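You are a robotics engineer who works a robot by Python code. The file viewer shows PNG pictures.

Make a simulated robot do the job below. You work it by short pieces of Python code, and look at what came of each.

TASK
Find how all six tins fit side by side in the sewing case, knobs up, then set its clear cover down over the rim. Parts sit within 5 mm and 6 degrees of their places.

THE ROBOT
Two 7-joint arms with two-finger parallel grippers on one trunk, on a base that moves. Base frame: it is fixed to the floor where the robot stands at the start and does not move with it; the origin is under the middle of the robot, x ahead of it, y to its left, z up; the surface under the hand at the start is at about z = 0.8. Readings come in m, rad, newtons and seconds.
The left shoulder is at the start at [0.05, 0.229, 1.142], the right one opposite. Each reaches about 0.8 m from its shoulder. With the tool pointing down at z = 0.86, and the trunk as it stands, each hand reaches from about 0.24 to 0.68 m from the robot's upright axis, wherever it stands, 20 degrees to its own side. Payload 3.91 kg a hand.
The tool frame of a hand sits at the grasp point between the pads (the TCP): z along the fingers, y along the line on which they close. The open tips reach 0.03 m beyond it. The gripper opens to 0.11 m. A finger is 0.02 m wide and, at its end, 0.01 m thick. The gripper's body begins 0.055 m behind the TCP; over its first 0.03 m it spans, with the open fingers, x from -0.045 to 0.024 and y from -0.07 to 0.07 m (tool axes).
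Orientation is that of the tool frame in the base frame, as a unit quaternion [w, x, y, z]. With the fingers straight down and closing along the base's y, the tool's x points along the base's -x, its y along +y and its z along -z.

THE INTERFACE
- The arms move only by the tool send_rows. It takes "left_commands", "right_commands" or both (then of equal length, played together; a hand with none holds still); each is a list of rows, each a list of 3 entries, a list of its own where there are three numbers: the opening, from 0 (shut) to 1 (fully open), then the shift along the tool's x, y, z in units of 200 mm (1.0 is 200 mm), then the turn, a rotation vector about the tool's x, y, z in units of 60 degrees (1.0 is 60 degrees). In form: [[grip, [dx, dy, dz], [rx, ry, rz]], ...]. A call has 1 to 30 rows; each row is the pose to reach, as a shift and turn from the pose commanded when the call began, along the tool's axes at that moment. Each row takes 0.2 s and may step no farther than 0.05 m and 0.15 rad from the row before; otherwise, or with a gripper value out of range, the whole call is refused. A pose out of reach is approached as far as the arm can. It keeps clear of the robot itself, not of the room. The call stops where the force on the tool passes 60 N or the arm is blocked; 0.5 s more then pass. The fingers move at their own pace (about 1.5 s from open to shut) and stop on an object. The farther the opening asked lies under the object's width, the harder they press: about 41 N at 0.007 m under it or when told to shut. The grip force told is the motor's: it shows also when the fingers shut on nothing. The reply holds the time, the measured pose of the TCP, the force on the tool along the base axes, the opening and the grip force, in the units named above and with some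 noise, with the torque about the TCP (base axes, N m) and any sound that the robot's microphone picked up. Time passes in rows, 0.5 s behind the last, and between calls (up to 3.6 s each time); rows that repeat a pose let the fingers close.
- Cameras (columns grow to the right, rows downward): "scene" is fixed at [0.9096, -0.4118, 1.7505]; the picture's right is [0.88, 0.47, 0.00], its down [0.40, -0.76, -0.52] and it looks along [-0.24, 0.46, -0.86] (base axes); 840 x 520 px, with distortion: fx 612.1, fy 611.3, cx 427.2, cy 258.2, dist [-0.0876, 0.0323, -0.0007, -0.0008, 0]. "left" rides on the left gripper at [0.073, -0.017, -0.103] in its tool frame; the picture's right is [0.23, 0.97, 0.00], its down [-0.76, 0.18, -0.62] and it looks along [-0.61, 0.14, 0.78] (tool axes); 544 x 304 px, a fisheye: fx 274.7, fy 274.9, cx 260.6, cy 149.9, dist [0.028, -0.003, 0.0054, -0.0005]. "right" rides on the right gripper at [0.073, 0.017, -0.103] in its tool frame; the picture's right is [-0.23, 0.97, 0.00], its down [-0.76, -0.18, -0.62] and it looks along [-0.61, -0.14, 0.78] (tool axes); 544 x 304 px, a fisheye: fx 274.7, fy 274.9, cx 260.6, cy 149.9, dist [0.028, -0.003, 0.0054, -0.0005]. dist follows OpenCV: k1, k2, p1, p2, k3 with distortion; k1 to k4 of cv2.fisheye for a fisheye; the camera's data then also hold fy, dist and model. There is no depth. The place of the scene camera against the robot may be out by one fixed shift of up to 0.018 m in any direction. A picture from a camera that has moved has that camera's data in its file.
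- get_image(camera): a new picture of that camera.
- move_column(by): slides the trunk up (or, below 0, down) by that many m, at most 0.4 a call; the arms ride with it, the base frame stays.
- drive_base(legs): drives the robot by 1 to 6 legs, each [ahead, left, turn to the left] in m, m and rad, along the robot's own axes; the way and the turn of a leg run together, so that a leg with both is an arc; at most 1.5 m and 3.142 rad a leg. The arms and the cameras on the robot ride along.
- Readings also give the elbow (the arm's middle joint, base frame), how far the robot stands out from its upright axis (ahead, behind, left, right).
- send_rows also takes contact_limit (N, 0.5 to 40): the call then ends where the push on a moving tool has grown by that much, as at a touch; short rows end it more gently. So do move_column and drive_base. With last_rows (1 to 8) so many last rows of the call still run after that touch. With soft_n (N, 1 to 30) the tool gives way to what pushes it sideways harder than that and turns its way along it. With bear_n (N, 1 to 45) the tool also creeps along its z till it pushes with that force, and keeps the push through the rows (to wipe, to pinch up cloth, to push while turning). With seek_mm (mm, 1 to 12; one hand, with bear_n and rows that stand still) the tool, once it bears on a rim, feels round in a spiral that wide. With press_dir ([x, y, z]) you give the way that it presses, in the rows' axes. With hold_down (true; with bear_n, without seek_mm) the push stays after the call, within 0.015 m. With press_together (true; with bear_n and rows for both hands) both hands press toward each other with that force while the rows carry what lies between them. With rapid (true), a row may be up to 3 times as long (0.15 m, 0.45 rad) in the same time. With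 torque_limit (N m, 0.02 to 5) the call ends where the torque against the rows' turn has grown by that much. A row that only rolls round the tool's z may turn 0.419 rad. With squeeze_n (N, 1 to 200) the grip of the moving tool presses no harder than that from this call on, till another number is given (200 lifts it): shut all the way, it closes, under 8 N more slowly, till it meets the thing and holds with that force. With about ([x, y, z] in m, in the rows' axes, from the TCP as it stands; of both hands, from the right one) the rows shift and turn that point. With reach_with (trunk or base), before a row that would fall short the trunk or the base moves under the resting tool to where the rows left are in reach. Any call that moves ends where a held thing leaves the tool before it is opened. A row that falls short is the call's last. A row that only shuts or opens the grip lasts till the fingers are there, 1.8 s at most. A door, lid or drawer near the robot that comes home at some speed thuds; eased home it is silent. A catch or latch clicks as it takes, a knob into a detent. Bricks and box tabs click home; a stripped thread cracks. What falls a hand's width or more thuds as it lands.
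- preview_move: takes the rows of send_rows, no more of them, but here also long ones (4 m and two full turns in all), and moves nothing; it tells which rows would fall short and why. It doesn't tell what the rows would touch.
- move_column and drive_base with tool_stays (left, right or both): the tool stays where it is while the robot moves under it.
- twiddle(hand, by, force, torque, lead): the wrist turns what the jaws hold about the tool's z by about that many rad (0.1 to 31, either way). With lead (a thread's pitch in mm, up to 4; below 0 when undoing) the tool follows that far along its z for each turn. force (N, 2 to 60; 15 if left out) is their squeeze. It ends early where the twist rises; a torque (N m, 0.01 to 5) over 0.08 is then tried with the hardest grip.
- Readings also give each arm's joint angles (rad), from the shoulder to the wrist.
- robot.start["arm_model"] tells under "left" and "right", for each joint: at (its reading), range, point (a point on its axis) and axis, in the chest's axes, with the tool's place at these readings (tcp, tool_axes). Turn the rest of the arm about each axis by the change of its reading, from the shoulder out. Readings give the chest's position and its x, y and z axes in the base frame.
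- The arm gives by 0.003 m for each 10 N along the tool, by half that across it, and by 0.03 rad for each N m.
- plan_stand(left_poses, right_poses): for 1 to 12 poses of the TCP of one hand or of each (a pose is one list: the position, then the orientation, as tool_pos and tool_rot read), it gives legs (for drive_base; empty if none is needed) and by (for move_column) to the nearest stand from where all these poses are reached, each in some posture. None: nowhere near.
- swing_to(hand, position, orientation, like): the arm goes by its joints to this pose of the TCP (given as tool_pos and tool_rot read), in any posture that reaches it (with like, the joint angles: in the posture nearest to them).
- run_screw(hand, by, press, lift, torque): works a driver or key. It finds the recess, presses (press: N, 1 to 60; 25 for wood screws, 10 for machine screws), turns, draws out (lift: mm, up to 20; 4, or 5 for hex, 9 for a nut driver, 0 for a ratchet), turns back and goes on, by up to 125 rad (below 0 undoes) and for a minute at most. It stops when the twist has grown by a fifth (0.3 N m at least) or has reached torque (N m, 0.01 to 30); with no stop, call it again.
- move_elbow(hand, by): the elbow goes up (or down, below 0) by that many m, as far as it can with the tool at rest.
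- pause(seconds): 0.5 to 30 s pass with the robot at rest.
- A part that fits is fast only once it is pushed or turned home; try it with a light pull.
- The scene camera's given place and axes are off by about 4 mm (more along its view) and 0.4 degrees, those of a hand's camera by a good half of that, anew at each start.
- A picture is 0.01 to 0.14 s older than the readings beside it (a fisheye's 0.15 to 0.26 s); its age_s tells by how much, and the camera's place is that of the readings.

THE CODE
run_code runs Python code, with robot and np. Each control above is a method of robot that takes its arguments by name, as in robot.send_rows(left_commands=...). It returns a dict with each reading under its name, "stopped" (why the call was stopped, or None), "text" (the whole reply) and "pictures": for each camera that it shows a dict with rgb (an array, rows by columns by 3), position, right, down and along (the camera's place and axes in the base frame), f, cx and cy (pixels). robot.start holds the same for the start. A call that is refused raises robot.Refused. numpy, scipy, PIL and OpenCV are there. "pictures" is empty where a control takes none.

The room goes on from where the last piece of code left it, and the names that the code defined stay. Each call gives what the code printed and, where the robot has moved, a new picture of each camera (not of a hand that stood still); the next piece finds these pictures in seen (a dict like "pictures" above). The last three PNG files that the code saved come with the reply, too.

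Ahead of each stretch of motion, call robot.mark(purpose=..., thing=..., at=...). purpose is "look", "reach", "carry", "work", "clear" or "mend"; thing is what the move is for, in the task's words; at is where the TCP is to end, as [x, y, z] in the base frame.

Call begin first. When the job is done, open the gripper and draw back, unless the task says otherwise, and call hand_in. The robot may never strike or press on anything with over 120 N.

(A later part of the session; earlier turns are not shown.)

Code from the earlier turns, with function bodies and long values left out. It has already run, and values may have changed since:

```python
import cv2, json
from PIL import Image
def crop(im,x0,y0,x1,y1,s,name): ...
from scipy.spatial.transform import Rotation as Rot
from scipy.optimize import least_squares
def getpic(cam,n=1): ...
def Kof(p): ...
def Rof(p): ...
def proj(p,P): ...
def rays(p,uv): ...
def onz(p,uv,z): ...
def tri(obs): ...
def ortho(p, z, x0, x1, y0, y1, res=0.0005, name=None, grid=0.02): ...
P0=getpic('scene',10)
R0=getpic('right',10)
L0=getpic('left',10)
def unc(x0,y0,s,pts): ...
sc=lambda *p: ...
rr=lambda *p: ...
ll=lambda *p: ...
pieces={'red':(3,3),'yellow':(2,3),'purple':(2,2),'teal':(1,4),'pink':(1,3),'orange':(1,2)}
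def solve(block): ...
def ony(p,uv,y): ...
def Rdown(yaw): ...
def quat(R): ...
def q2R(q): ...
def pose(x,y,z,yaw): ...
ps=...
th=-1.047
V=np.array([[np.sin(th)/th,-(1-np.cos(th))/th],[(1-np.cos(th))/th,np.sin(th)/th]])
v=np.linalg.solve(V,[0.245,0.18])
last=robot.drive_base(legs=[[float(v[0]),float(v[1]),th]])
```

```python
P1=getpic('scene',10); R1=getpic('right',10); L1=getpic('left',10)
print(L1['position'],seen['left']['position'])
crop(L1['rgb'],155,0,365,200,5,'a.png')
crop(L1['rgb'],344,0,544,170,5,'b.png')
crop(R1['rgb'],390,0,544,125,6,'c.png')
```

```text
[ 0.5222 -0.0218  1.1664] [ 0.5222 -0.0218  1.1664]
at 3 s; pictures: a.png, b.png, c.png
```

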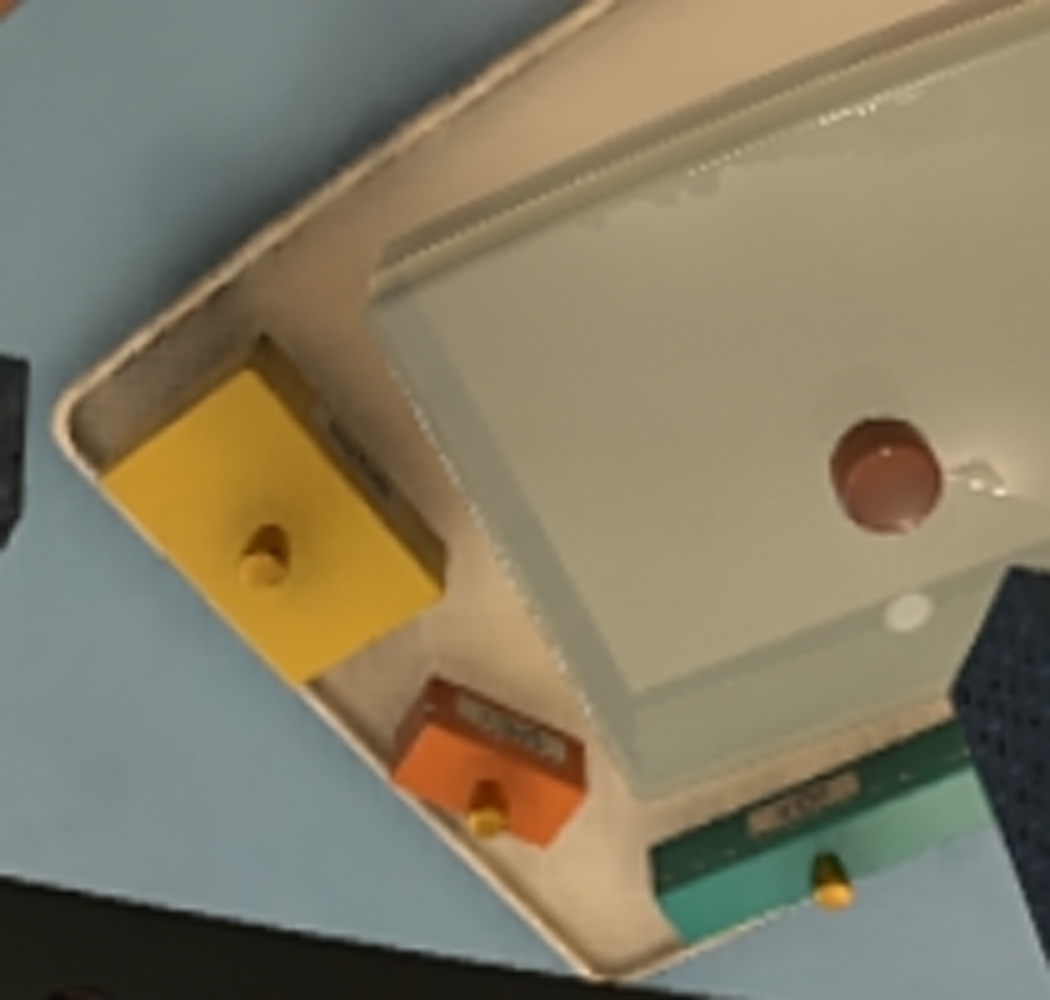

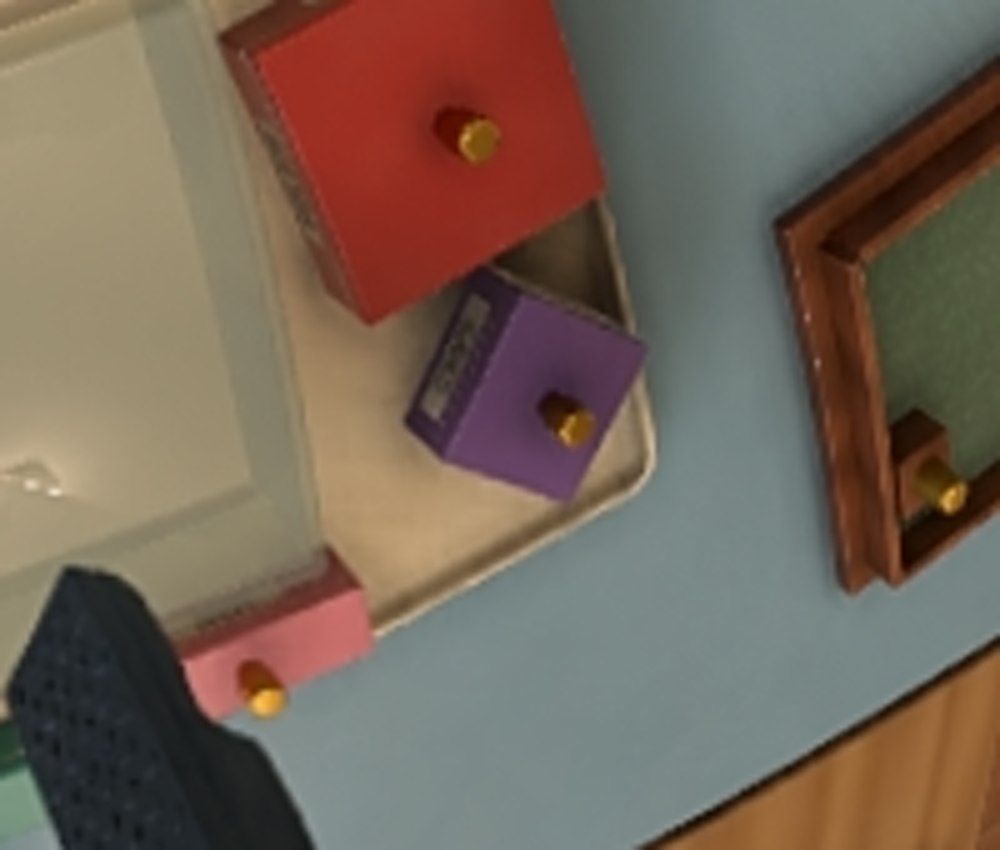

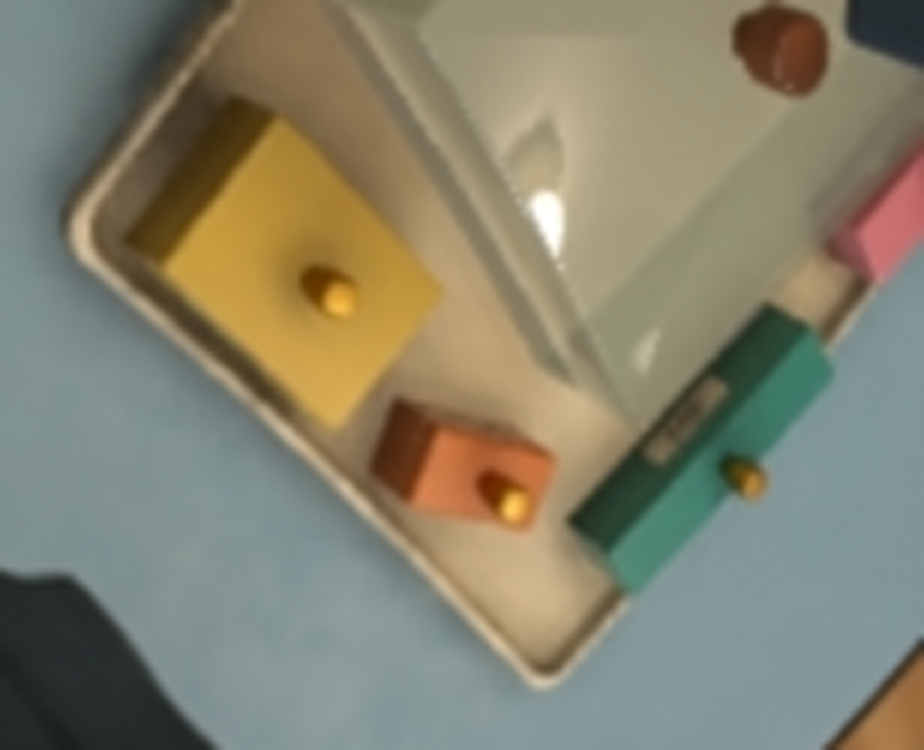

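```python
PAR={}; PRI={}
def addp(n,v,s): PAR[n]=float(v); PRI[n]=(float(v),float(s))
for c,st,sr in [('scene',.012,.007),('left',.002,.004),('right',.002,.004)]:
    for i in range(3): addp(f'{c}_t{i}',0,st); addp(f'{c}_r{i}',0,sr)
VIEW={}
def addview(n,p,cam):
    VIEW[n]=(p,cam)
    if cam!='scene':
        for i in range(3): addp(f'{n}_t{i}',0,.0005); addp(f'{n}_r{i}',0,.001)
def camc(p,cam,Q,n=None):
    R=Rof(p); t=np.array([Q[f'{cam}_t{i}']+Q.get(f'{n}_t{i}',0) for i in range(3)]); r=np.array([Q[f'{cam}_r{i}']+Q.get(f'{n}_r{i}',0) for i in range(3)])
    q=dict(p); q['position']=p['position']+t@R; R2=Rot.from_rotvec(r).as_matrix()@R
    q['right'],q['down'],q['along']=R2
    return q
def view(n,Q=None): return camc(*VIEW[n],Q or PAR,n)
for n,p,c in [('P0',P0,'scene'),('L0',L0,'left'),('R0',R0,'right'),('L1',L1,'left'),('R1',R1,'right')]: addview(n,p,c)
addp('cell',.03,.003); addp('gap',.002,.003); addp('zt',.83,.02); addp('h',.025,.01); addp('kh',.018,.01)
init={'yellow':(.603,-.21,-11),'orange':(.71,-.237,14),'teal':(.812,-.18,74),'pink':(.836,-.04,73),'purple':(.822,.086,33),'red':(.722,.104,-9)}
for k,(x,y,a) in init.items(): addp(k+'_x',x,.1); addp(k+'_y',y,.1); addp(k+'_a',np.radians(a),1)
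addp('case_x',.952,.1); addp('case_y',.308,.1); addp('case_a',np.radians(-4.5),1)
addp('cgap',.002,.005); addp('wall',.006,.005); addp('ledge',.01,.01); addp('zr',.825,.02); addp('zb',.806,.02); addp('zf',.806,.02)
def loc(Q,o,a,b,z):
    c,s=np.cos(Q[o+'_a']),np.sin(Q[o+'_a']); return np.array([Q[o+'_x']+c*a-s*b,Q[o+'_y']+s*a+c*b,z])
def mpt(Q,o,kind,sa=0,sb=0):
    k=o.split('@')[0]
    if k in pieces:
        nb,na=pieces[k]; A=(na*Q['cell']-Q['gap'])/2; B=(nb*Q['cell']-Q['gap'])/2
        zt=Q.get(o+'_z',Q['zt'] if '@' not in o else Q['zf']+Q['h'])
        z=zt+{'top':0,'bot':-Q['h'],'knob':Q['kh']}[kind]
        return loc(Q,o,sa*A,sb*B,z)
    if k=='case':
        A=(5*Q['cell']+Q['cgap'])/2; B=(6*Q['cell']+Q['cgap'])/2
        e,z={'in':(0,Q['zr']),'floor':(0,Q['zf']),'out':(Q['wall'],Q['zr']),'outb':(Q['wall'],Q['zb']),'base':(Q['wall']+Q['ledge'],Q['zb'])}[kind]
        return loc(Q,o,sa*(A+e),sb*(B+e),z)
OBS=[]; EOBS={}
def addobs(v,o,kind,uvs,sig=0.5):
    for uv in uvs:
        if kind=='knob': OBS.append((v,o,kind,0,0,uv,sig)); continue
        cs=[(a,b) for a in (-1,1) for b in (-1,1)]
        d=[np.linalg.norm(proj(view(v),mpt(PAR,o,kind,a,b))[0]-uv) for a,b in cs]
        OBS.append((v,o,kind,*cs[int(np.argmin(d))],uv,sig))
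a1=lambda *p: unc(155,0,5,p); b1=lambda *p: unc(344,0,5,p); c1=lambda *p: unc(390,0,6,p); cs_=lambda *p: unc(540,160,6,p)
D=[('P0',sc,'yellow',[(84,651),(175,552),(322,671),(229,777)],[],[(195,646)]),
('P0',sc,'orange',[(327,777),(463,811),(446,873),(309,839)],[],[(382,816)]),
('P0',sc,'teal',[(742,705),(789,747),(594,952),(547,908)],[],[(670,815)]),
('P0',sc,'pink',[(904,495),(950,536),(817,668),(770,626)],[(815,686)],[(866,567)]),
('P0',sc,'purple',[(881,288),(1002,281),(1023,390),(898,399)],[(895,424)],[(957,322)]),
('P0',sc,'red',[(747,128),(896,218),(793,344),(641,248)],[(790,369)],[(772,214)]),
('R0',rr,'yellow',[(96,141),(250,138),(241,327),(105,329)],[(102,113),(244,111)],[(173,260)]),
('R0',rr,'orange',[],[],[(167,474)]),('R0',rr,'red',[(952,264)],[],[]),
('L0',ll,'yellow',[(66,158),(190,205),(201,392),(86,345)],[(108,124),(229,170)],[(112,303)]),
('L0',ll,'orange',[(105,430)],[],[(136,510)]),('L0',ll,'red',[],[(829,523)],[]),
('L1',a1,'yellow',[(101,479),(249,367),(445,593),(297,687)],[(265,335)],[(263,568)]),
('L1',a1,'orange',[(392,776),(433,719),(586,794),(546,847)],[(436,677),(582,745)],[(486,821)]),
('L1',a1,'teal',[(656,896),(685,943)],[(649,849)],[(833,893)]),
('L1',b1,'red',[(255,54),(371,323),(606,188)],[(220,38)],[(480,141)]),
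('L1',b1,'purple',[(522,293),(648,346),(568,503),(442,459)],[(403,420),(482,265)],[(576,428)]),
('L1',b1,'pink',[(363,587),(373,652)],[(329,547)],[(266,700)]),
('R1',c1,'yellow',[(163,267),(277,117),(443,290),(336,431)],[(125,241),(236,97)],[(338,299)]),
('R1',c1,'orange',[(409,502),(438,425),(556,458),(530,531)],[(370,467),(398,398)],[(511,506)]),
('R1',c1,'teal',[(607,556),(632,596),(834,372),(810,330)],[(568,520),(767,302)],[(751,483)])]
for v,f,o,t,b,k in D:
    if t: addobs(v,o,'top',f(*t))
    if b: addobs(v,o,'bot',f(*b),.7)
    if k: addobs(v,o,'knob',f(*k))
addobs('P0','case','base',cs_((102,569),(396,100),(923,350),(668,862)))
addobs('P0','case','in',cs_((190,520),(431,123),(874,335),(661,766)))
addobs('P0','case','out',cs_((166,526),(426,106),(896,327),(670,789)))
addobs('L1','case','base',b1((783,226),(851,594)))
addobs('L1','case','in',b1((864,267),(903,570)))
addobs('L1','case','outb',b1((822,246)))
addobs('R0','case','base',rr((1218,421)),1)
def resid(Q,detail=False,views=None):
    cams={v:view(v,Q) for v in (views or VIEW)}; r=[]; det=[]
    for v in cams:
        ob=[o for o in OBS if o[0]==v]
        if ob:
            e=proj(cams[v],[mpt(Q,*o[1:5]) for o in ob])-np.array([o[5] for o in ob])
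            r.append((e/np.array([o[6] for o in ob])[:,None]).ravel()); det.append((v,'pt',np.sqrt((e**2).mean()),np.abs(e).max()))
        eo=EOBS.get(v)
        if eo:
            X=np.vstack([np.outer(1-e['t'],mpt(Q,*e['a']))+np.outer(e['t'],mpt(Q,*e['b'])) for e in eo])
            e=((proj(cams[v],X)-np.vstack([e['uv'] for e in eo]))*np.vstack([e['n'] for e in eo])).sum(1)
            r.append(e/np.concatenate([np.full(len(e['t']),e['sig']) for e in eo])); det.append((v,'edge',np.sqrt((e**2).mean()),np.abs(e).max()))
    return det if detail else np.concatenate(r)
def fit(names=None,views=None,show=True):
    names=names or list(PAR); m=np.array([PRI[n][0] for n in names]); s=np.array([PRI[n][1] for n in names])
    def f(x):
        Q=dict(PAR); Q.update(zip(names,x*1e-3)); r=resid(Q,views=views)
        r=np.sign(r)*np.sqrt(2*2.25*(np.sqrt(1+r*r/2.25)-1))
        return np.r_[r,(x*1e-3-m)/s]
    o=least_squares(f,np.array([PAR[n] for n in names])*1e3,method='lm' ,diff_step=None,xtol=1e-7,ftol=1e-6) if False else least_squares(f,np.array([PAR[n] for n in names])*1e3,ftol=1e-5,max_nfev=15)
    PAR.update(zip(names,o.x*1e-3)); 
    global SD
    SD=dict(zip(names,np.sqrt(np.diag(np.linalg.inv(o.jac.T@o.jac)))*1e-3))
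    if show: print(' '.join('%s/%s %.2f %.1f;'%d for d in resid(PAR,True,views)))
def pp(*pre):
    print('; '.join(('%s %.2f(%.2f)'%(n,np.degrees(PAR[n]),np.degrees(SD.get(n,0))) if n.endswith('_a') else '%s %.1f(%.1f)'%(n,PAR[n]*1e3,SD.get(n,0)*1e3)) for n in PAR if any(n.startswith(p) for p in pre)))
fit(); pp('scene','left','right'); pp('cell','gap','z','h','kh','cgap','wall','ledge'); pp(*pieces,'case')
```

```text
P0/pt 0.35 1.0; L0/pt 0.29 0.6; R0/pt 0.42 0.9; L1/pt 0.38 1.2; R1/pt 0.32 0.7;
scene_t0 -4.7(4.2); scene_r0 -1.6(3.4); scene_t1 8.3(3.8); scene_r1 -9.0(3.4); scene_t2 8.9(5.7); scene_r2 -6.5(2.7); left_t0 2.1(1.7); left_r0 3.4(2.4); left_t1 -1.2(1.4); left_r1 1.8(2.3); left_t2 -1.7(1.5); left_r2 2.5(2.2); right_t0 -0.5(1.3); right_r0 -3.3(2.8); right_t1 -1.5(1.5); right_r1 -1.4(2.5); right_t2 -0.8(1.5); right_r2 -0.5(2.5)
cell 30.3(0.3); gap 3.2(0.4); zt 830.5(3.0); h 24.3(0.5); kh 16.6(0.4); cgap -1.3(1.1); wall 5.2(0.5); ledge 11.7(0.5); zr 826.4(3.1); zb 809.0(3.2); zf 806.0(20.0)
yellow_x 600.7(2.2); yellow_y -209.0(1.2); yellow_a -11.69(0.26); orange_x 707.4(2.9); orange_y -234.4(1.5); orange_a 12.89(0.49); teal_x 812.0(3.6); teal_y -180.3(1.6); teal_a 73.50(0.34); pink_x 838.1(3.8); pink_y -44.2(1.6); pink_a 71.96(0.46); purple_x 826.1(3.8); purple_y 84.8(2.2); purple_a 32.24(0.47); red_x 725.8(3.0); red_y 98.1(2.0); red_a -9.69(0.31); case_x 955.3(4.8); case_y 300.2(3.7); case_a -5.48(0.21)
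at 3 s; pictures: none, as the robot has not moved
```

```python
from scipy.spatial.transform import Slerp
CMD={'p':np.array(last['left_tool_pos']),'R':q2R(last['left_tool_rot']),'g':1.0}
LOG=[]
def torows(ps,Rs,gs,p0=None,R0_=None):
    p0=CMD['p'] if p0 is None else p0; R0_=CMD['R'] if R0_ is None else R0_
    return [[float(g),(R0_.T@(p-p0)/0.2).tolist(),(Rot.from_matrix(R0_.T@R).as_rotvec()/np.radians(60)).tolist()] for p,R,g in zip(ps,Rs,gs)]
def mkpath(wps,R1_=None,g=None,step=0.04,rstep=0.13,blend=0.03,rwin=(0,1),gwin=(0,0.7),nmin=2):
    R1_=CMD['R'] if R1_ is None else R1_; g=CMD['g'] if g is None else g
    W=[CMD['p']]+[np.array(w,float) for w in wps]; pts=[W[0]]
    for i in range(1,len(W)-1):
        a,b=W[i-1]-W[i],W[i+1]-W[i]; la,lb=np.linalg.norm(a),np.linalg.norm(b)
        A=W[i]+a/la*min(blend,la/2); B=W[i]+b/lb*min(blend,lb/2)
        pts+=[(1-t)**2*A+2*t*(1-t)*W[i]+t*t*B for t in np.linspace(0,1,12)]
    pts.append(W[-1]); pts=np.array(pts); s=np.r_[0,np.cumsum(np.linalg.norm(np.diff(pts,axis=0),axis=1)+1e-9)]
    rv=Rot.from_matrix(CMD['R'].T@R1_).as_rotvec(); ang=np.linalg.norm(rv)
    for n in range(nmin,31):
        t=np.arange(0,n+1)/n; u=t*t*(3-2*t)
        w=np.clip((u-rwin[0])/(rwin[1]-rwin[0]),0,1)
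        if np.diff(u).max()*s[-1]<=step and np.diff(w).max()*ang<=rstep: break
    ps=np.stack([np.interp(u*s[-1],s,pts[:,i]) for i in range(3)],1)[1:]
    Rs=[CMD['R']@Rot.from_rotvec(rv*x).as_matrix() for x in w[1:]]
    gs=CMD['g']+(g-CMD['g'])*np.clip((u[1:]-gwin[0])/(gwin[1]-gwin[0]),0,1)
    return ps,Rs,gs
def yawof(R): return np.degrees(np.arctan2(-R[0,1],R[1,1]))
def rep(r):
    R=q2R(r['left_tool_rot'])
    print('stop',r['stopped'],'pos',r['left_tool_pos'],'cmd',CMD['p'],'yaw %.2f'%yawof(R),'z',R[:2,2],'F',r['left_ft_force'],'T',r['left_torque'],'w',r['left_grip_width'],r['left_grasp_force'],'q',r['left_joint angles'],'chest',r['chest position'][2])
    for l in r['text'].split('\n'):
        if not any(l.startswith(k) for k in ('time','left_','right_','trunk','robot x','stands','chest')): print('  >',l)
def send(path,**kw):
    global last
    last=robot.send_rows(left_commands=torows(*path),**kw)
    if last['stopped']:
        CMD.update(p=np.array(last['left_tool_pos']),R=q2R(last['left_tool_rot']),g=path[2][-1])
    else: CMD.update(p=np.array(path[0][-1]),R=path[1][-1],g=path[2][-1])
    LOG.append((dict(CMD),{k:v for k,v in last.items() if k!='pictures'})); rep(last); return last
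def prev(path): print(robot.preview_move(left_commands=torows(*path))['text'])
tgt=[PAR['yellow_x'],PAR['yellow_y'],0.895]
path=mkpath([tgt],Rdown(np.degrees(PAR['yellow_a'])-45),g=0.33)
prev(path)
for x,y,a in [(0.915,0.35,39.5),(1.012,.265,39.5),(.992,.372,39.5),(.992,.372,84.5),(.838,-.044,-63),(.707,-.234,-32),(.812,-.18,28.5)]:
    print(x,y,a,end=' '); prev(([np.array([x,y,.865])],[Rdown(a)],[1]))
robot.mark(purpose='reach',thing='yellow tin',at=[tgt[0],tgt[1],0.863])
send(path)
L2=getpic('left',8); crop(L2['rgb'],0,0,544,304,2.5,'a.png')
```

```text
every row is in reach
0.915 0.35 39.5 every row is in reach
1.012 0.265 39.5 every row is in reach
0.992 0.372 39.5 every row is in reach
0.992 0.372 84.5 every row is in reach
0.838 -0.044 -63 every row is in reach
0.707 -0.234 -32 every row is in reach
0.812 -0.18 28.5 every row is in reach
stop None pos [0.6016, -0.2088, 0.8945] cmd [ 0.6007 -0.209   0.895 ] yaw -56.46 z [ 0.0045 -0.0001] F [-0.1, 0.2, 0.5] T [-0.01, -0.01, 0.02] w 0.036 0.0 q [1.438, 0.468, -1.557, 1.452, -1.688, 1.513, -2.094] chest 1.1419
  > left joints allow a turn about the tool's z of: [0.873, -5.061]
at 5 s; pictures: scene, left, a.png
```

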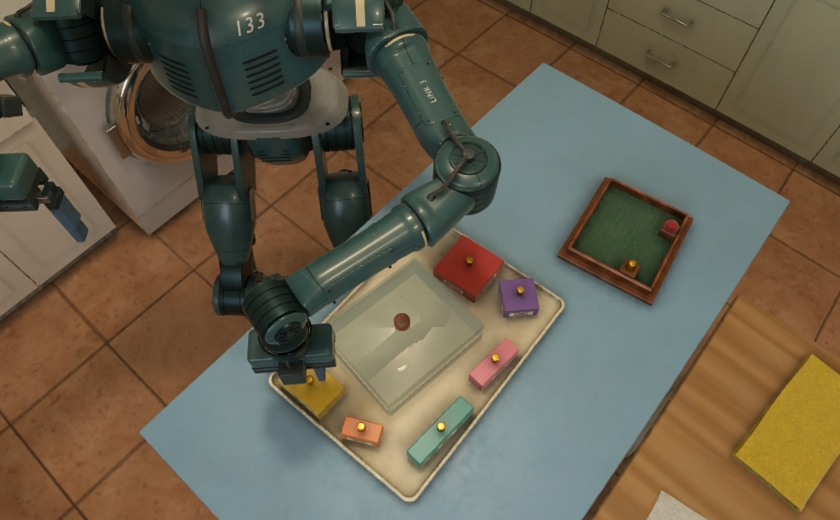

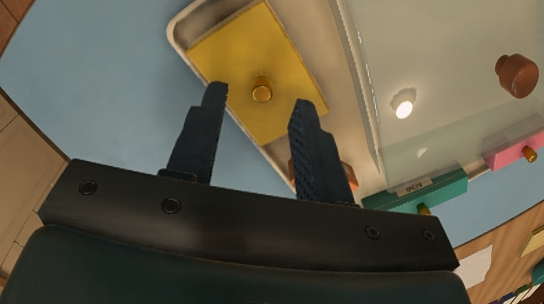

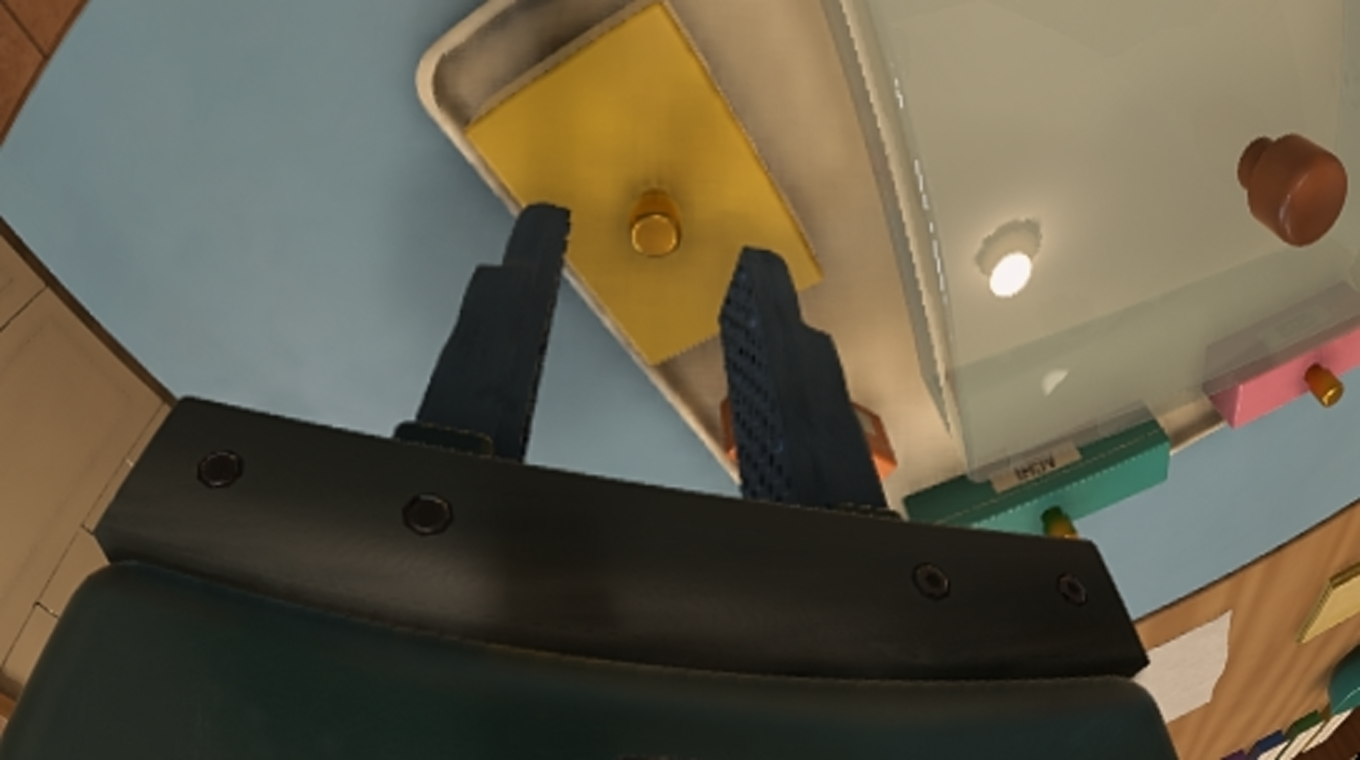

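```python
addview('L2',L2,'left'); f=lambda *p: unc(0,0,2.5,p)
addobs('L2','yellow','top',f((466,133),(659,2),(823,280),(654,366)))
addobs('L2','yellow','knob',f((655,233)))
addobs('L2','teal','top',f((1170,443),(1168,480))); addobs('L2','teal','bot',f((904,497)),.8)
addobs('L2','pink','top',f((1240,393),(1233,428))); addobs('L2','pink','knob',f((1331,395)))
fit(); pp('scene','left','right'); pp('cell','gap','z','h','kh','cgap','wall','ledge'); pp(*pieces,'case')
# nominal camera in tool frame
Rt=q2R(last['left_tool_rot']); CT_R=Rof(L2)@Rt; CT_p=Rt.T@(L2['position']-last['left_tool_pos']); print(CT_R,CT_p)
def toolcam(p):
    q=dict(p); q['position']=CT_p.copy(); q['right'],q['down'],q['along']=CT_R; return camc(q,'left',PAR)
def draw(cam,segs,x0,y0,x1,y1,s,name,gain=1.0):
    im=np.clip(255*(cam['rgb']/255.)**(1/gain),0,255).astype(np.uint8)
    c=cv2.resize(im[y0:y1,x0:x1],None,fx=s,fy=s,interpolation=cv2.INTER_CUBIC)
    for A,B,col in segs:
        uv=(proj(cam,np.linspace(A,B,12))-[x0,y0]+.5)*s-.5
        cv2.polylines(c,[(uv*16).round().astype(np.int32)],False,col,1,cv2.LINE_AA,4)
    Image.fromarray(c).save(name)
def loop(ps,col): return [(ps[i],ps[(i+1)%len(ps)],col) for i in range(len(ps))]
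CN=[(-1,-1),(1,-1),(1,1),(-1,1)]
def fing(w):
    s=[]
    for sg in (-1,1):
        s+=loop([np.array(p) for p in [(.01,sg*w/2,.03),(-.01,sg*w/2,.03),(-.01,sg*w/2,-.03),(.01,sg*w/2,-.03)]],(0,255,0))
        s+=[(np.array((.01,sg*w/2,.03)),np.array((.01,sg*(w/2+.01),.03)),(0,255,0))]
    return s
draw(toolcam(L2),fing(.036),150,50,370,215,6,'a.png',1.8)
```

```text
P0/pt 0.36 1.0; L0/pt 0.27 0.6; R0/pt 0.50 1.0; L1/pt 0.43 1.2; R1/pt 0.34 0.9; L2/pt 0.97 2.4;
scene_t0 -10.5(3.6); scene_r0 0.0(3.4); scene_t1 2.4(3.6); scene_r1 -7.1(3.3); scene_t2 25.7(3.2); scene_r2 -2.5(2.4); left_t0 -2.4(1.1); left_r0 3.2(2.1); left_t1 -1.8(1.2); left_r1 1.9(1.8); left_t2 -2.6(1.5); left_r2 3.0(2.1); right_t0 0.5(1.2); right_r0 -4.3(2.8); right_t1 -1.6(1.5); right_r1 -3.8(2.5); right_t2 -0.6(1.4); right_r2 3.8(2.4)
cell 29.8(0.2); gap 3.6(0.4); zt 837.9(1.9); h 24.2(0.5); kh 15.9(0.3); cgap -2.2(1.1); wall 5.0(0.5); ledge 11.4(0.5); zr 834.2(2.1); zb 817.1(2.2); zf 806.0(20.0)
yellow_x 595.9(1.3); yellow_y -206.7(1.0); yellow_a -11.24(0.21); orange_x 700.1(1.6); orange_y -230.8(1.2); orange_a 13.16(0.49); teal_x 802.3(1.9); teal_y -176.9(1.4); teal_a 73.91(0.32); pink_x 827.4(2.0); pink_y -43.8(1.5); pink_a 72.22(0.44); purple_x 815.2(2.0); purple_y 82.1(1.6); purple_a 32.46(0.46); red_x 717.0(1.7); red_y 94.8(1.5); red_a -9.46(0.31); case_x 940.7(2.6); case_y 293.1(2.4); case_a -5.22(0.19)
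[[ 0.2277  0.9737 -0.0013]
 [-0.7625  0.1775 -0.6222]
 [-0.6056  0.1426  0.7829]] [ 0.0739 -0.0169 -0.1029]
at 5 s; pictures: a.png
```

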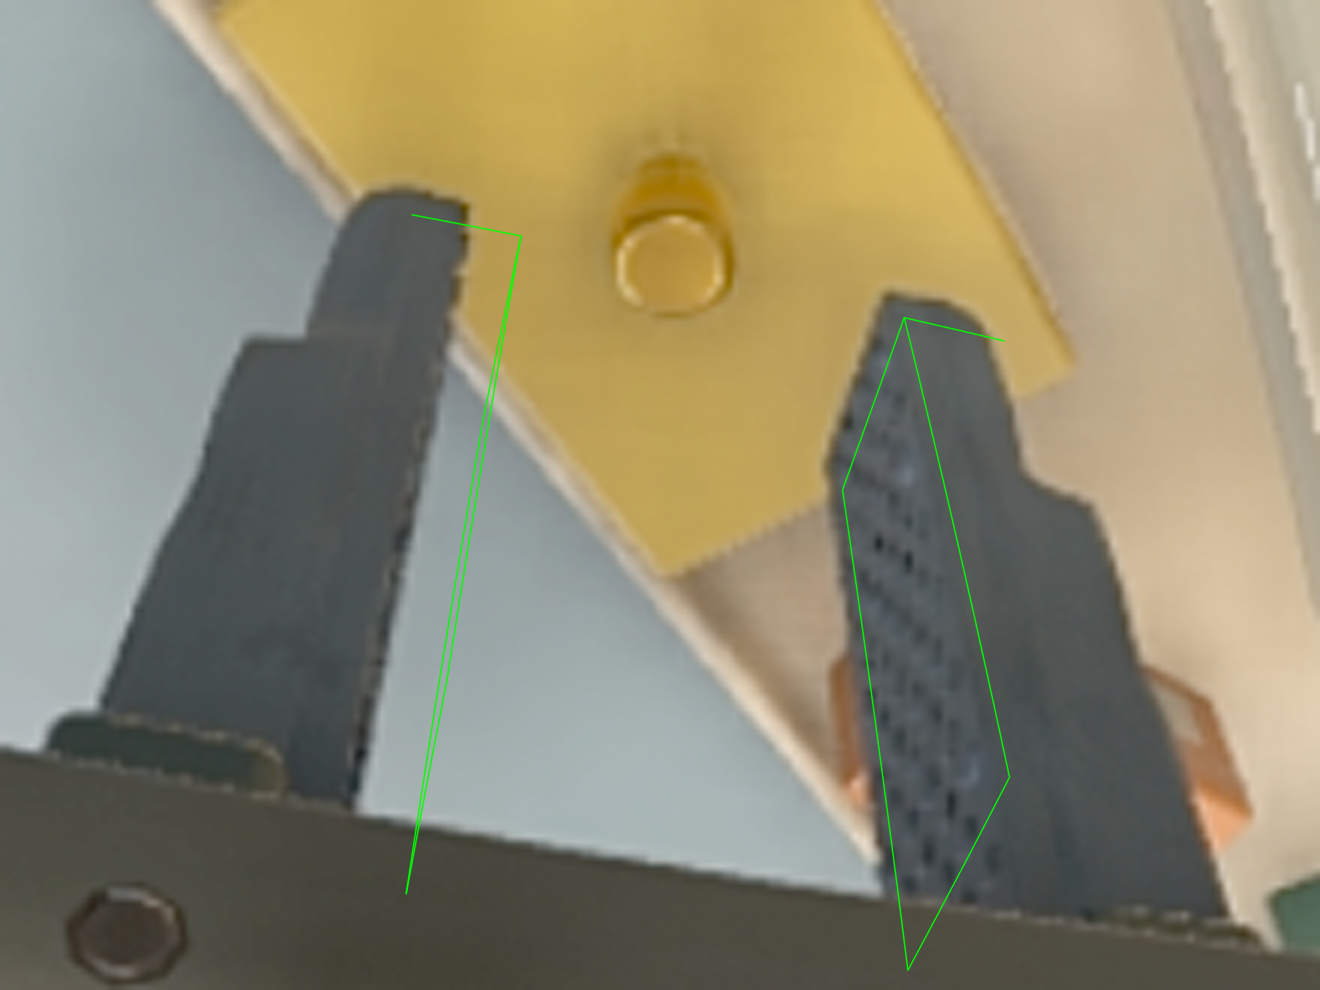

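```python
CT_p=np.array([0.0733,-0.0171,-0.103]); 
CT_R=Rof({'right':[0.2276,0.9737,0],'down':[-0.7621,0.1781,-0.6224],'along':[-0.6061,0.1417,0.7826]})
def nomtool(p):
    q=dict(p); q['position']=CT_p.copy(); q['right'],q['down'],q['along']=CT_R; return q
g=lambda *p: unc(150,50,6,p)
print(onz(nomtool(L2),g((471,202),(884,291),(823,465)),0.03))
print(onz(nomtool(L0),ll((757,33),(749,190)),0.03), onz(nomtool(L1),b1((66,566),(7,692)),0.03))
# screws (symmetric about the tool's x-z plane)
for z in (-.04,-.045,-.05): print(onz(nomtool(L2),f((220,468),(428,513),(931,581),(1071,590)),z)[:,:2].ravel())
def detail(v):
    for o in OBS:
        if o[0]==v: print(o[1:5],proj(view(v),mpt(PAR,*o[1:5]))[0]-o[5])
detail('L2')
def boxsegs(o,col=(0,255,255)):
    s=loop([mpt(PAR,o,'top',*c) for c in CN],col)+loop([mpt(PAR,o,'bot',*c) for c in CN],(255,0,255))
    k=mpt(PAR,o,'knob'); s+=loop([k+.006*np.array([np.cos(t),np.sin(t),0]) for t in np.arange(12)*np.pi/6],col)
    return s
draw(view('L2'),sum([boxsegs(o) for o in pieces],[]),170,0,544,230,4,'a.png')
crop(L2['rgb'],170,0,350,160,6,'b.png')
```

```text
[[ 0.0102 -0.02    0.03  ]
 [ 0.01    0.0181  0.03  ]
 [-0.0097  0.018   0.03  ]]
[[ 0.0103 -0.0568  0.03  ]
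 [-0.0093 -0.057   0.03  ]] [[ 0.0098  0.0552  0.03  ]
 [-0.0088  0.0554  0.03  ]]
[-0.0082 -0.0662 -0.0082 -0.032  -0.0084  0.0511 -0.0087  0.0854]
[-0.0018 -0.0623 -0.0017 -0.0308 -0.0019  0.0457 -0.0022  0.0772]
[ 0.0047 -0.0584  0.0047 -0.0296  0.0045  0.0403  0.0043  0.0691]
('yellow', 'top', -1, -1) [-0.3579 -1.02  ]
('yellow', 'top', -1, 1) [ 0.3456 -0.1491]
('yellow', 'top', 1, 1) [ 0.5422 -0.3566]
('yellow', 'top', 1, -1) [-0.7496 -0.6387]
('yellow', 'knob', 0, 0) [0.3348 0.1519]
('teal', 'top', 1, 1) [-0.3203  0.4486]
('teal', 'top', 1, -1) [-1.207   0.7226]
('teal', 'bot', -1, 1) [-1.1346  1.6988]
('pink', 'top', -1, 1) [-0.2226 -1.1977]
('pink', 'top', -1, -1) [-0.8366  1.8191]
('pink', 'knob', 0, 0) [0.0271 2.4287]
at 5 s; pictures: a.png, b.png
```

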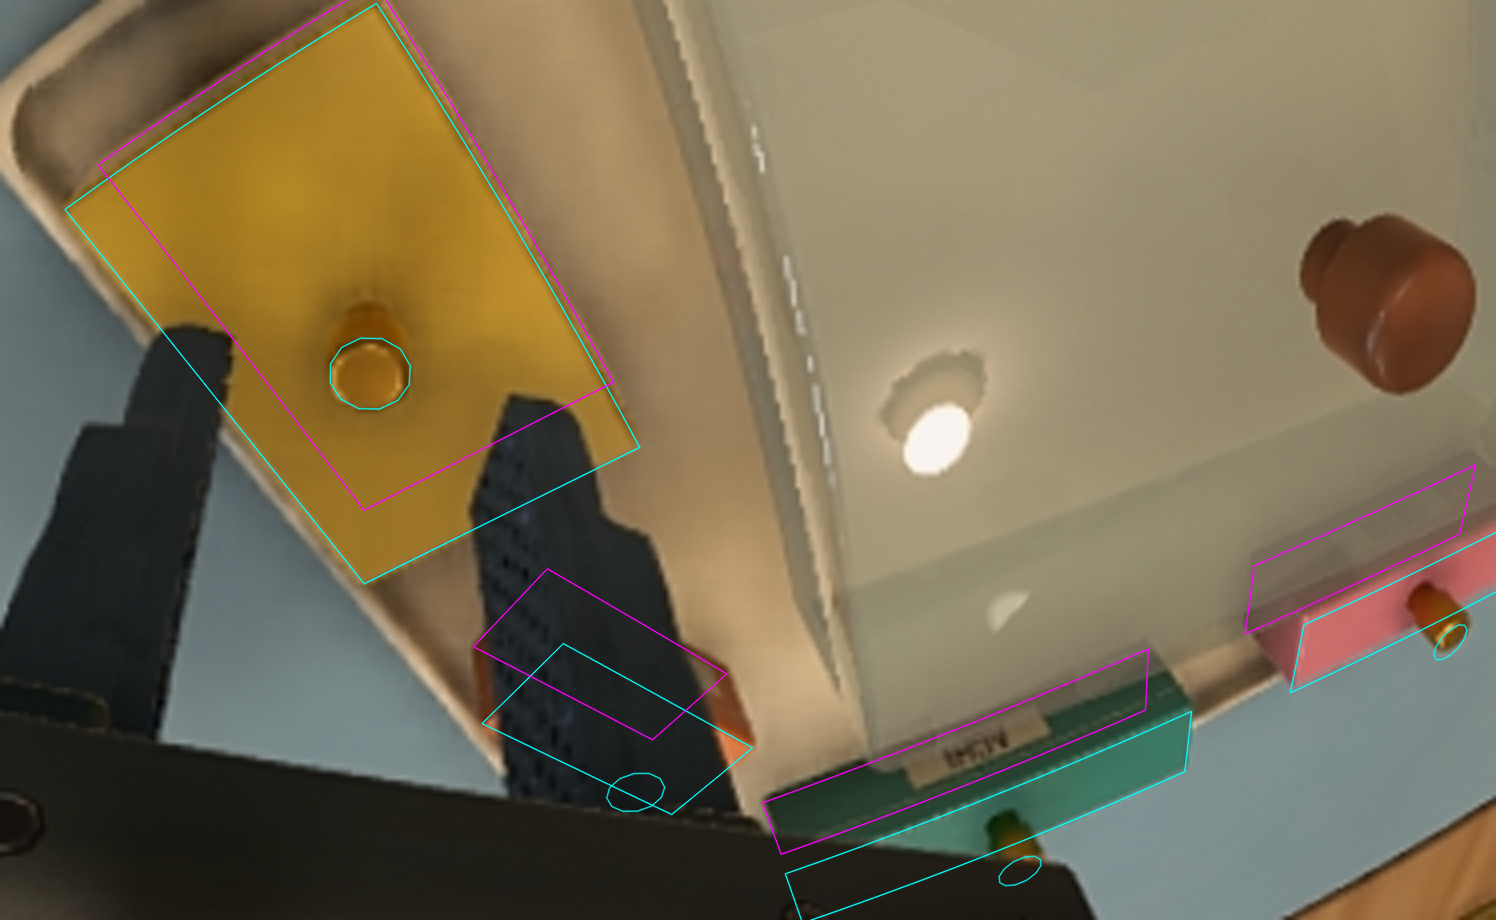

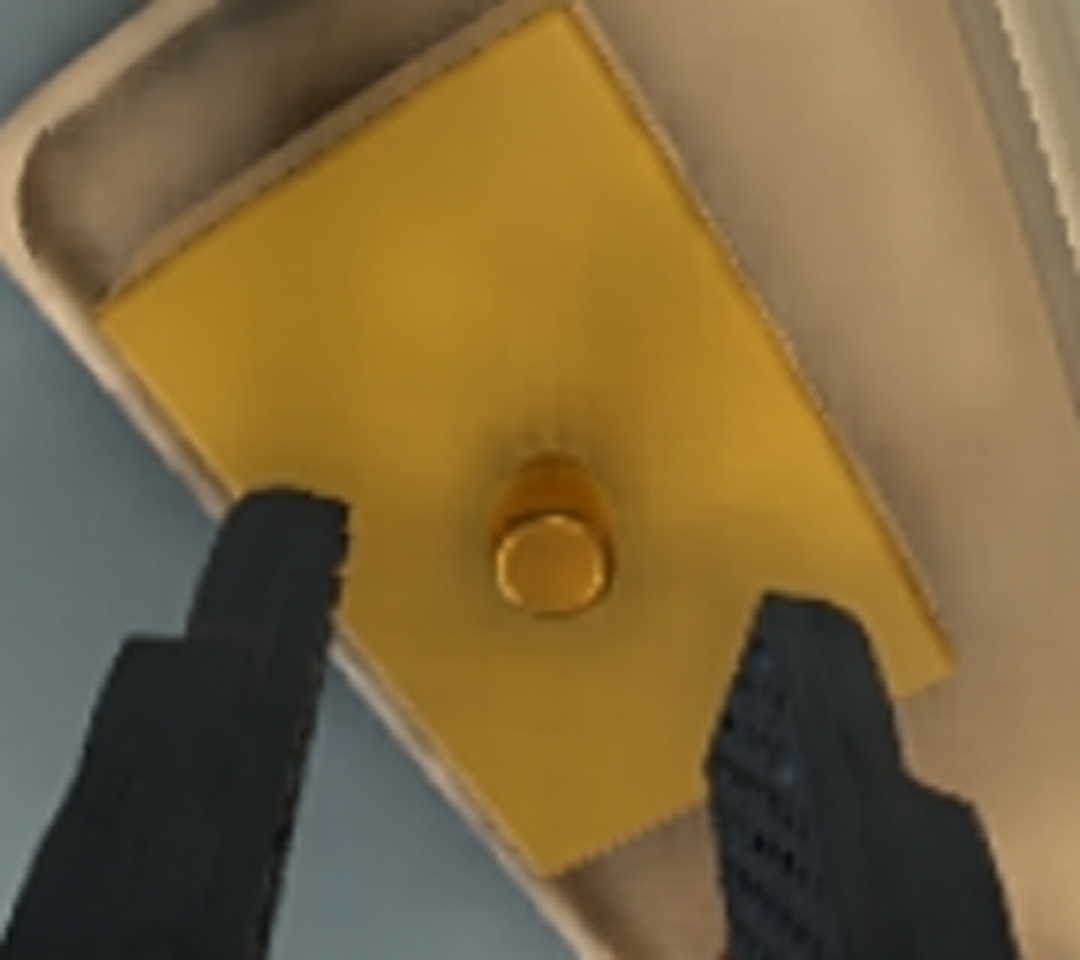

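```python
L2b=getpic('left',2)
for p in (last['pictures'].get('left'),L2,seen['left'],L2b):
    if p: print(p['position'],p['along'],p['right'])
FT=[((.01,-.019,.03),g((471,202))[0]),((.01,.019,.03),g((884,291))[0]),((-.01,.019,.03),g((823,465))[0]),((.01,-.056,.03),ll((757,33))[0]),((.01,.056,.03),b1((66,566))[0])]
addp('odo_x',0,.006); addp('odo_y',0,.006); addp('odo_a',0,.02)
def view(n,Q=None):
    Q=Q or PAR; q=camc(*VIEW[n],Q,n)
    if n in('L0','R0') or VIEW[n][1]=='scene':
        M=Rot.from_rotvec([0,0,Q['odo_a']]).as_matrix(); c=np.array([.245,.18,0])
        q['position']=M@(q['position']-c)+c+[Q['odo_x'],Q['odo_y'],0]
        for k in('right','down','along'): q[k]=M@q[k]
    return q
resid0=resid
def resid(Q,detail=False,views=None):
    r=resid0(Q,detail,views)
    e=proj(camc(nomtool(L2),'left',Q),[a for a,b in FT])-np.array([b for a,b in FT])
    return r+[('tips','pt',np.sqrt((e**2).mean()),np.abs(e).max())] if detail else np.r_[r,e.ravel()/0.8]
fit(); pp('scene','left','right','odo','L2','L1'); pp('cell','gap','z','h','kh','cgap','wall','ledge'); pp(*pieces,'case'); detail('L2')
```

```text
[ 0.5462 -0.1565  0.9971] [ 0.457  -0.4261 -0.7808] [0.6858 0.7278 0.0042]
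[ 0.5462 -0.1565  0.9971] [ 0.457  -0.4261 -0.7808] [0.6858 0.7278 0.0042]
[ 0.5462 -0.1565  0.9971] [ 0.457  -0.4261 -0.7808] [0.6858 0.7278 0.0042]
P0/pt 0.37 1.1; L0/pt 0.30 0.6; R0/pt 0.43 1.0; L1/pt 0.42 1.2; R1/pt 0.33 0.8; L2/pt 0.99 2.5; tips/pt 0.19 0.3;
scene_t0 -5.5(3.6); scene_r0 0.3(3.4); scene_t1 -0.4(3.6); scene_r1 -5.3(3.4); scene_t2 27.4(3.3); scene_r2 1.3(3.0); left_t0 1.1(0.3); left_r0 3.1(2.1); left_t1 -0.1(0.4); left_r1 1.4(1.8); left_t2 -0.3(0.7); left_r2 3.1(2.0); right_t0 3.7(1.3); right_r0 -3.9(2.8); right_t1 -1.3(1.4); right_r1 -5.8(2.4); right_t2 0.5(1.4); right_r2 4.5(2.4); L1_t0 0.9(0.4); L1_r0 0.0(0.9); L1_t1 -0.2(0.4); L1_r1 -2.2(0.9); L1_t2 -0.2(0.5); L1_r2 2.2(0.9); L2_t0 -1.1(0.4); L2_r0 0.2(1.0); L2_t1 0.1(0.4); L2_r1 2.2(0.9); L2_t2 0.2(0.5); L2_r2 -2.3(0.9); odo_x 3.9(1.6); odo_y -2.1(1.7); odo_a -0.26(0.16)
cell 29.8(0.2); gap 3.6(0.4); zt 837.0(1.2); h 24.1(0.5); kh 15.9(0.3); cgap -2.2(1.1); wall 5.0(0.5); ledge 11.4(0.5); zr 833.3(1.6); zb 816.2(1.6); zf 806.0(20.0)
yellow_x 600.3(0.6); yellow_y -206.3(0.7); yellow_a -11.27(0.21); orange_x 704.7(0.9); orange_y -230.4(0.8); orange_a 13.17(0.49); teal_x 806.9(1.2); teal_y -176.3(0.8); teal_a 73.91(0.32); pink_x 832.1(1.3); pink_y -43.2(0.9); pink_a 72.19(0.44); purple_x 820.0(1.3); purple_y 82.8(1.0); purple_a 32.46(0.46); red_x 721.7(1.1); red_y 95.5(0.9); red_a -9.46(0.31); case_x 945.6(2.0); case_y 294.0(1.9); case_a -5.24(0.20)
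('yellow', 'top', -1, -1) [-0.3724 -1.0679]
('yellow', 'top', -1, 1) [ 0.3814 -0.1498]
('yellow', 'top', 1, 1) [ 0.487  -0.3224]
('yellow', 'top', 1, -1) [-0.8267 -0.6395]
('yellow', 'knob', 0, 0) [0.3074 0.1611]
('teal', 'top', 1, 1) [-0.335   0.4433]
('teal', 'top', 1, -1) [-1.2263  0.7194]
('teal', 'bot', -1, 1) [-1.1263  1.7212]
('pink', 'top', -1, 1) [-0.2716 -1.1754]
('pink', 'top', -1, -1) [-0.8977  1.8452]
('pink', 'knob', 0, 0) [-0.0312  2.4789]
at 5 s; pictures: none, as the robot has not moved
```

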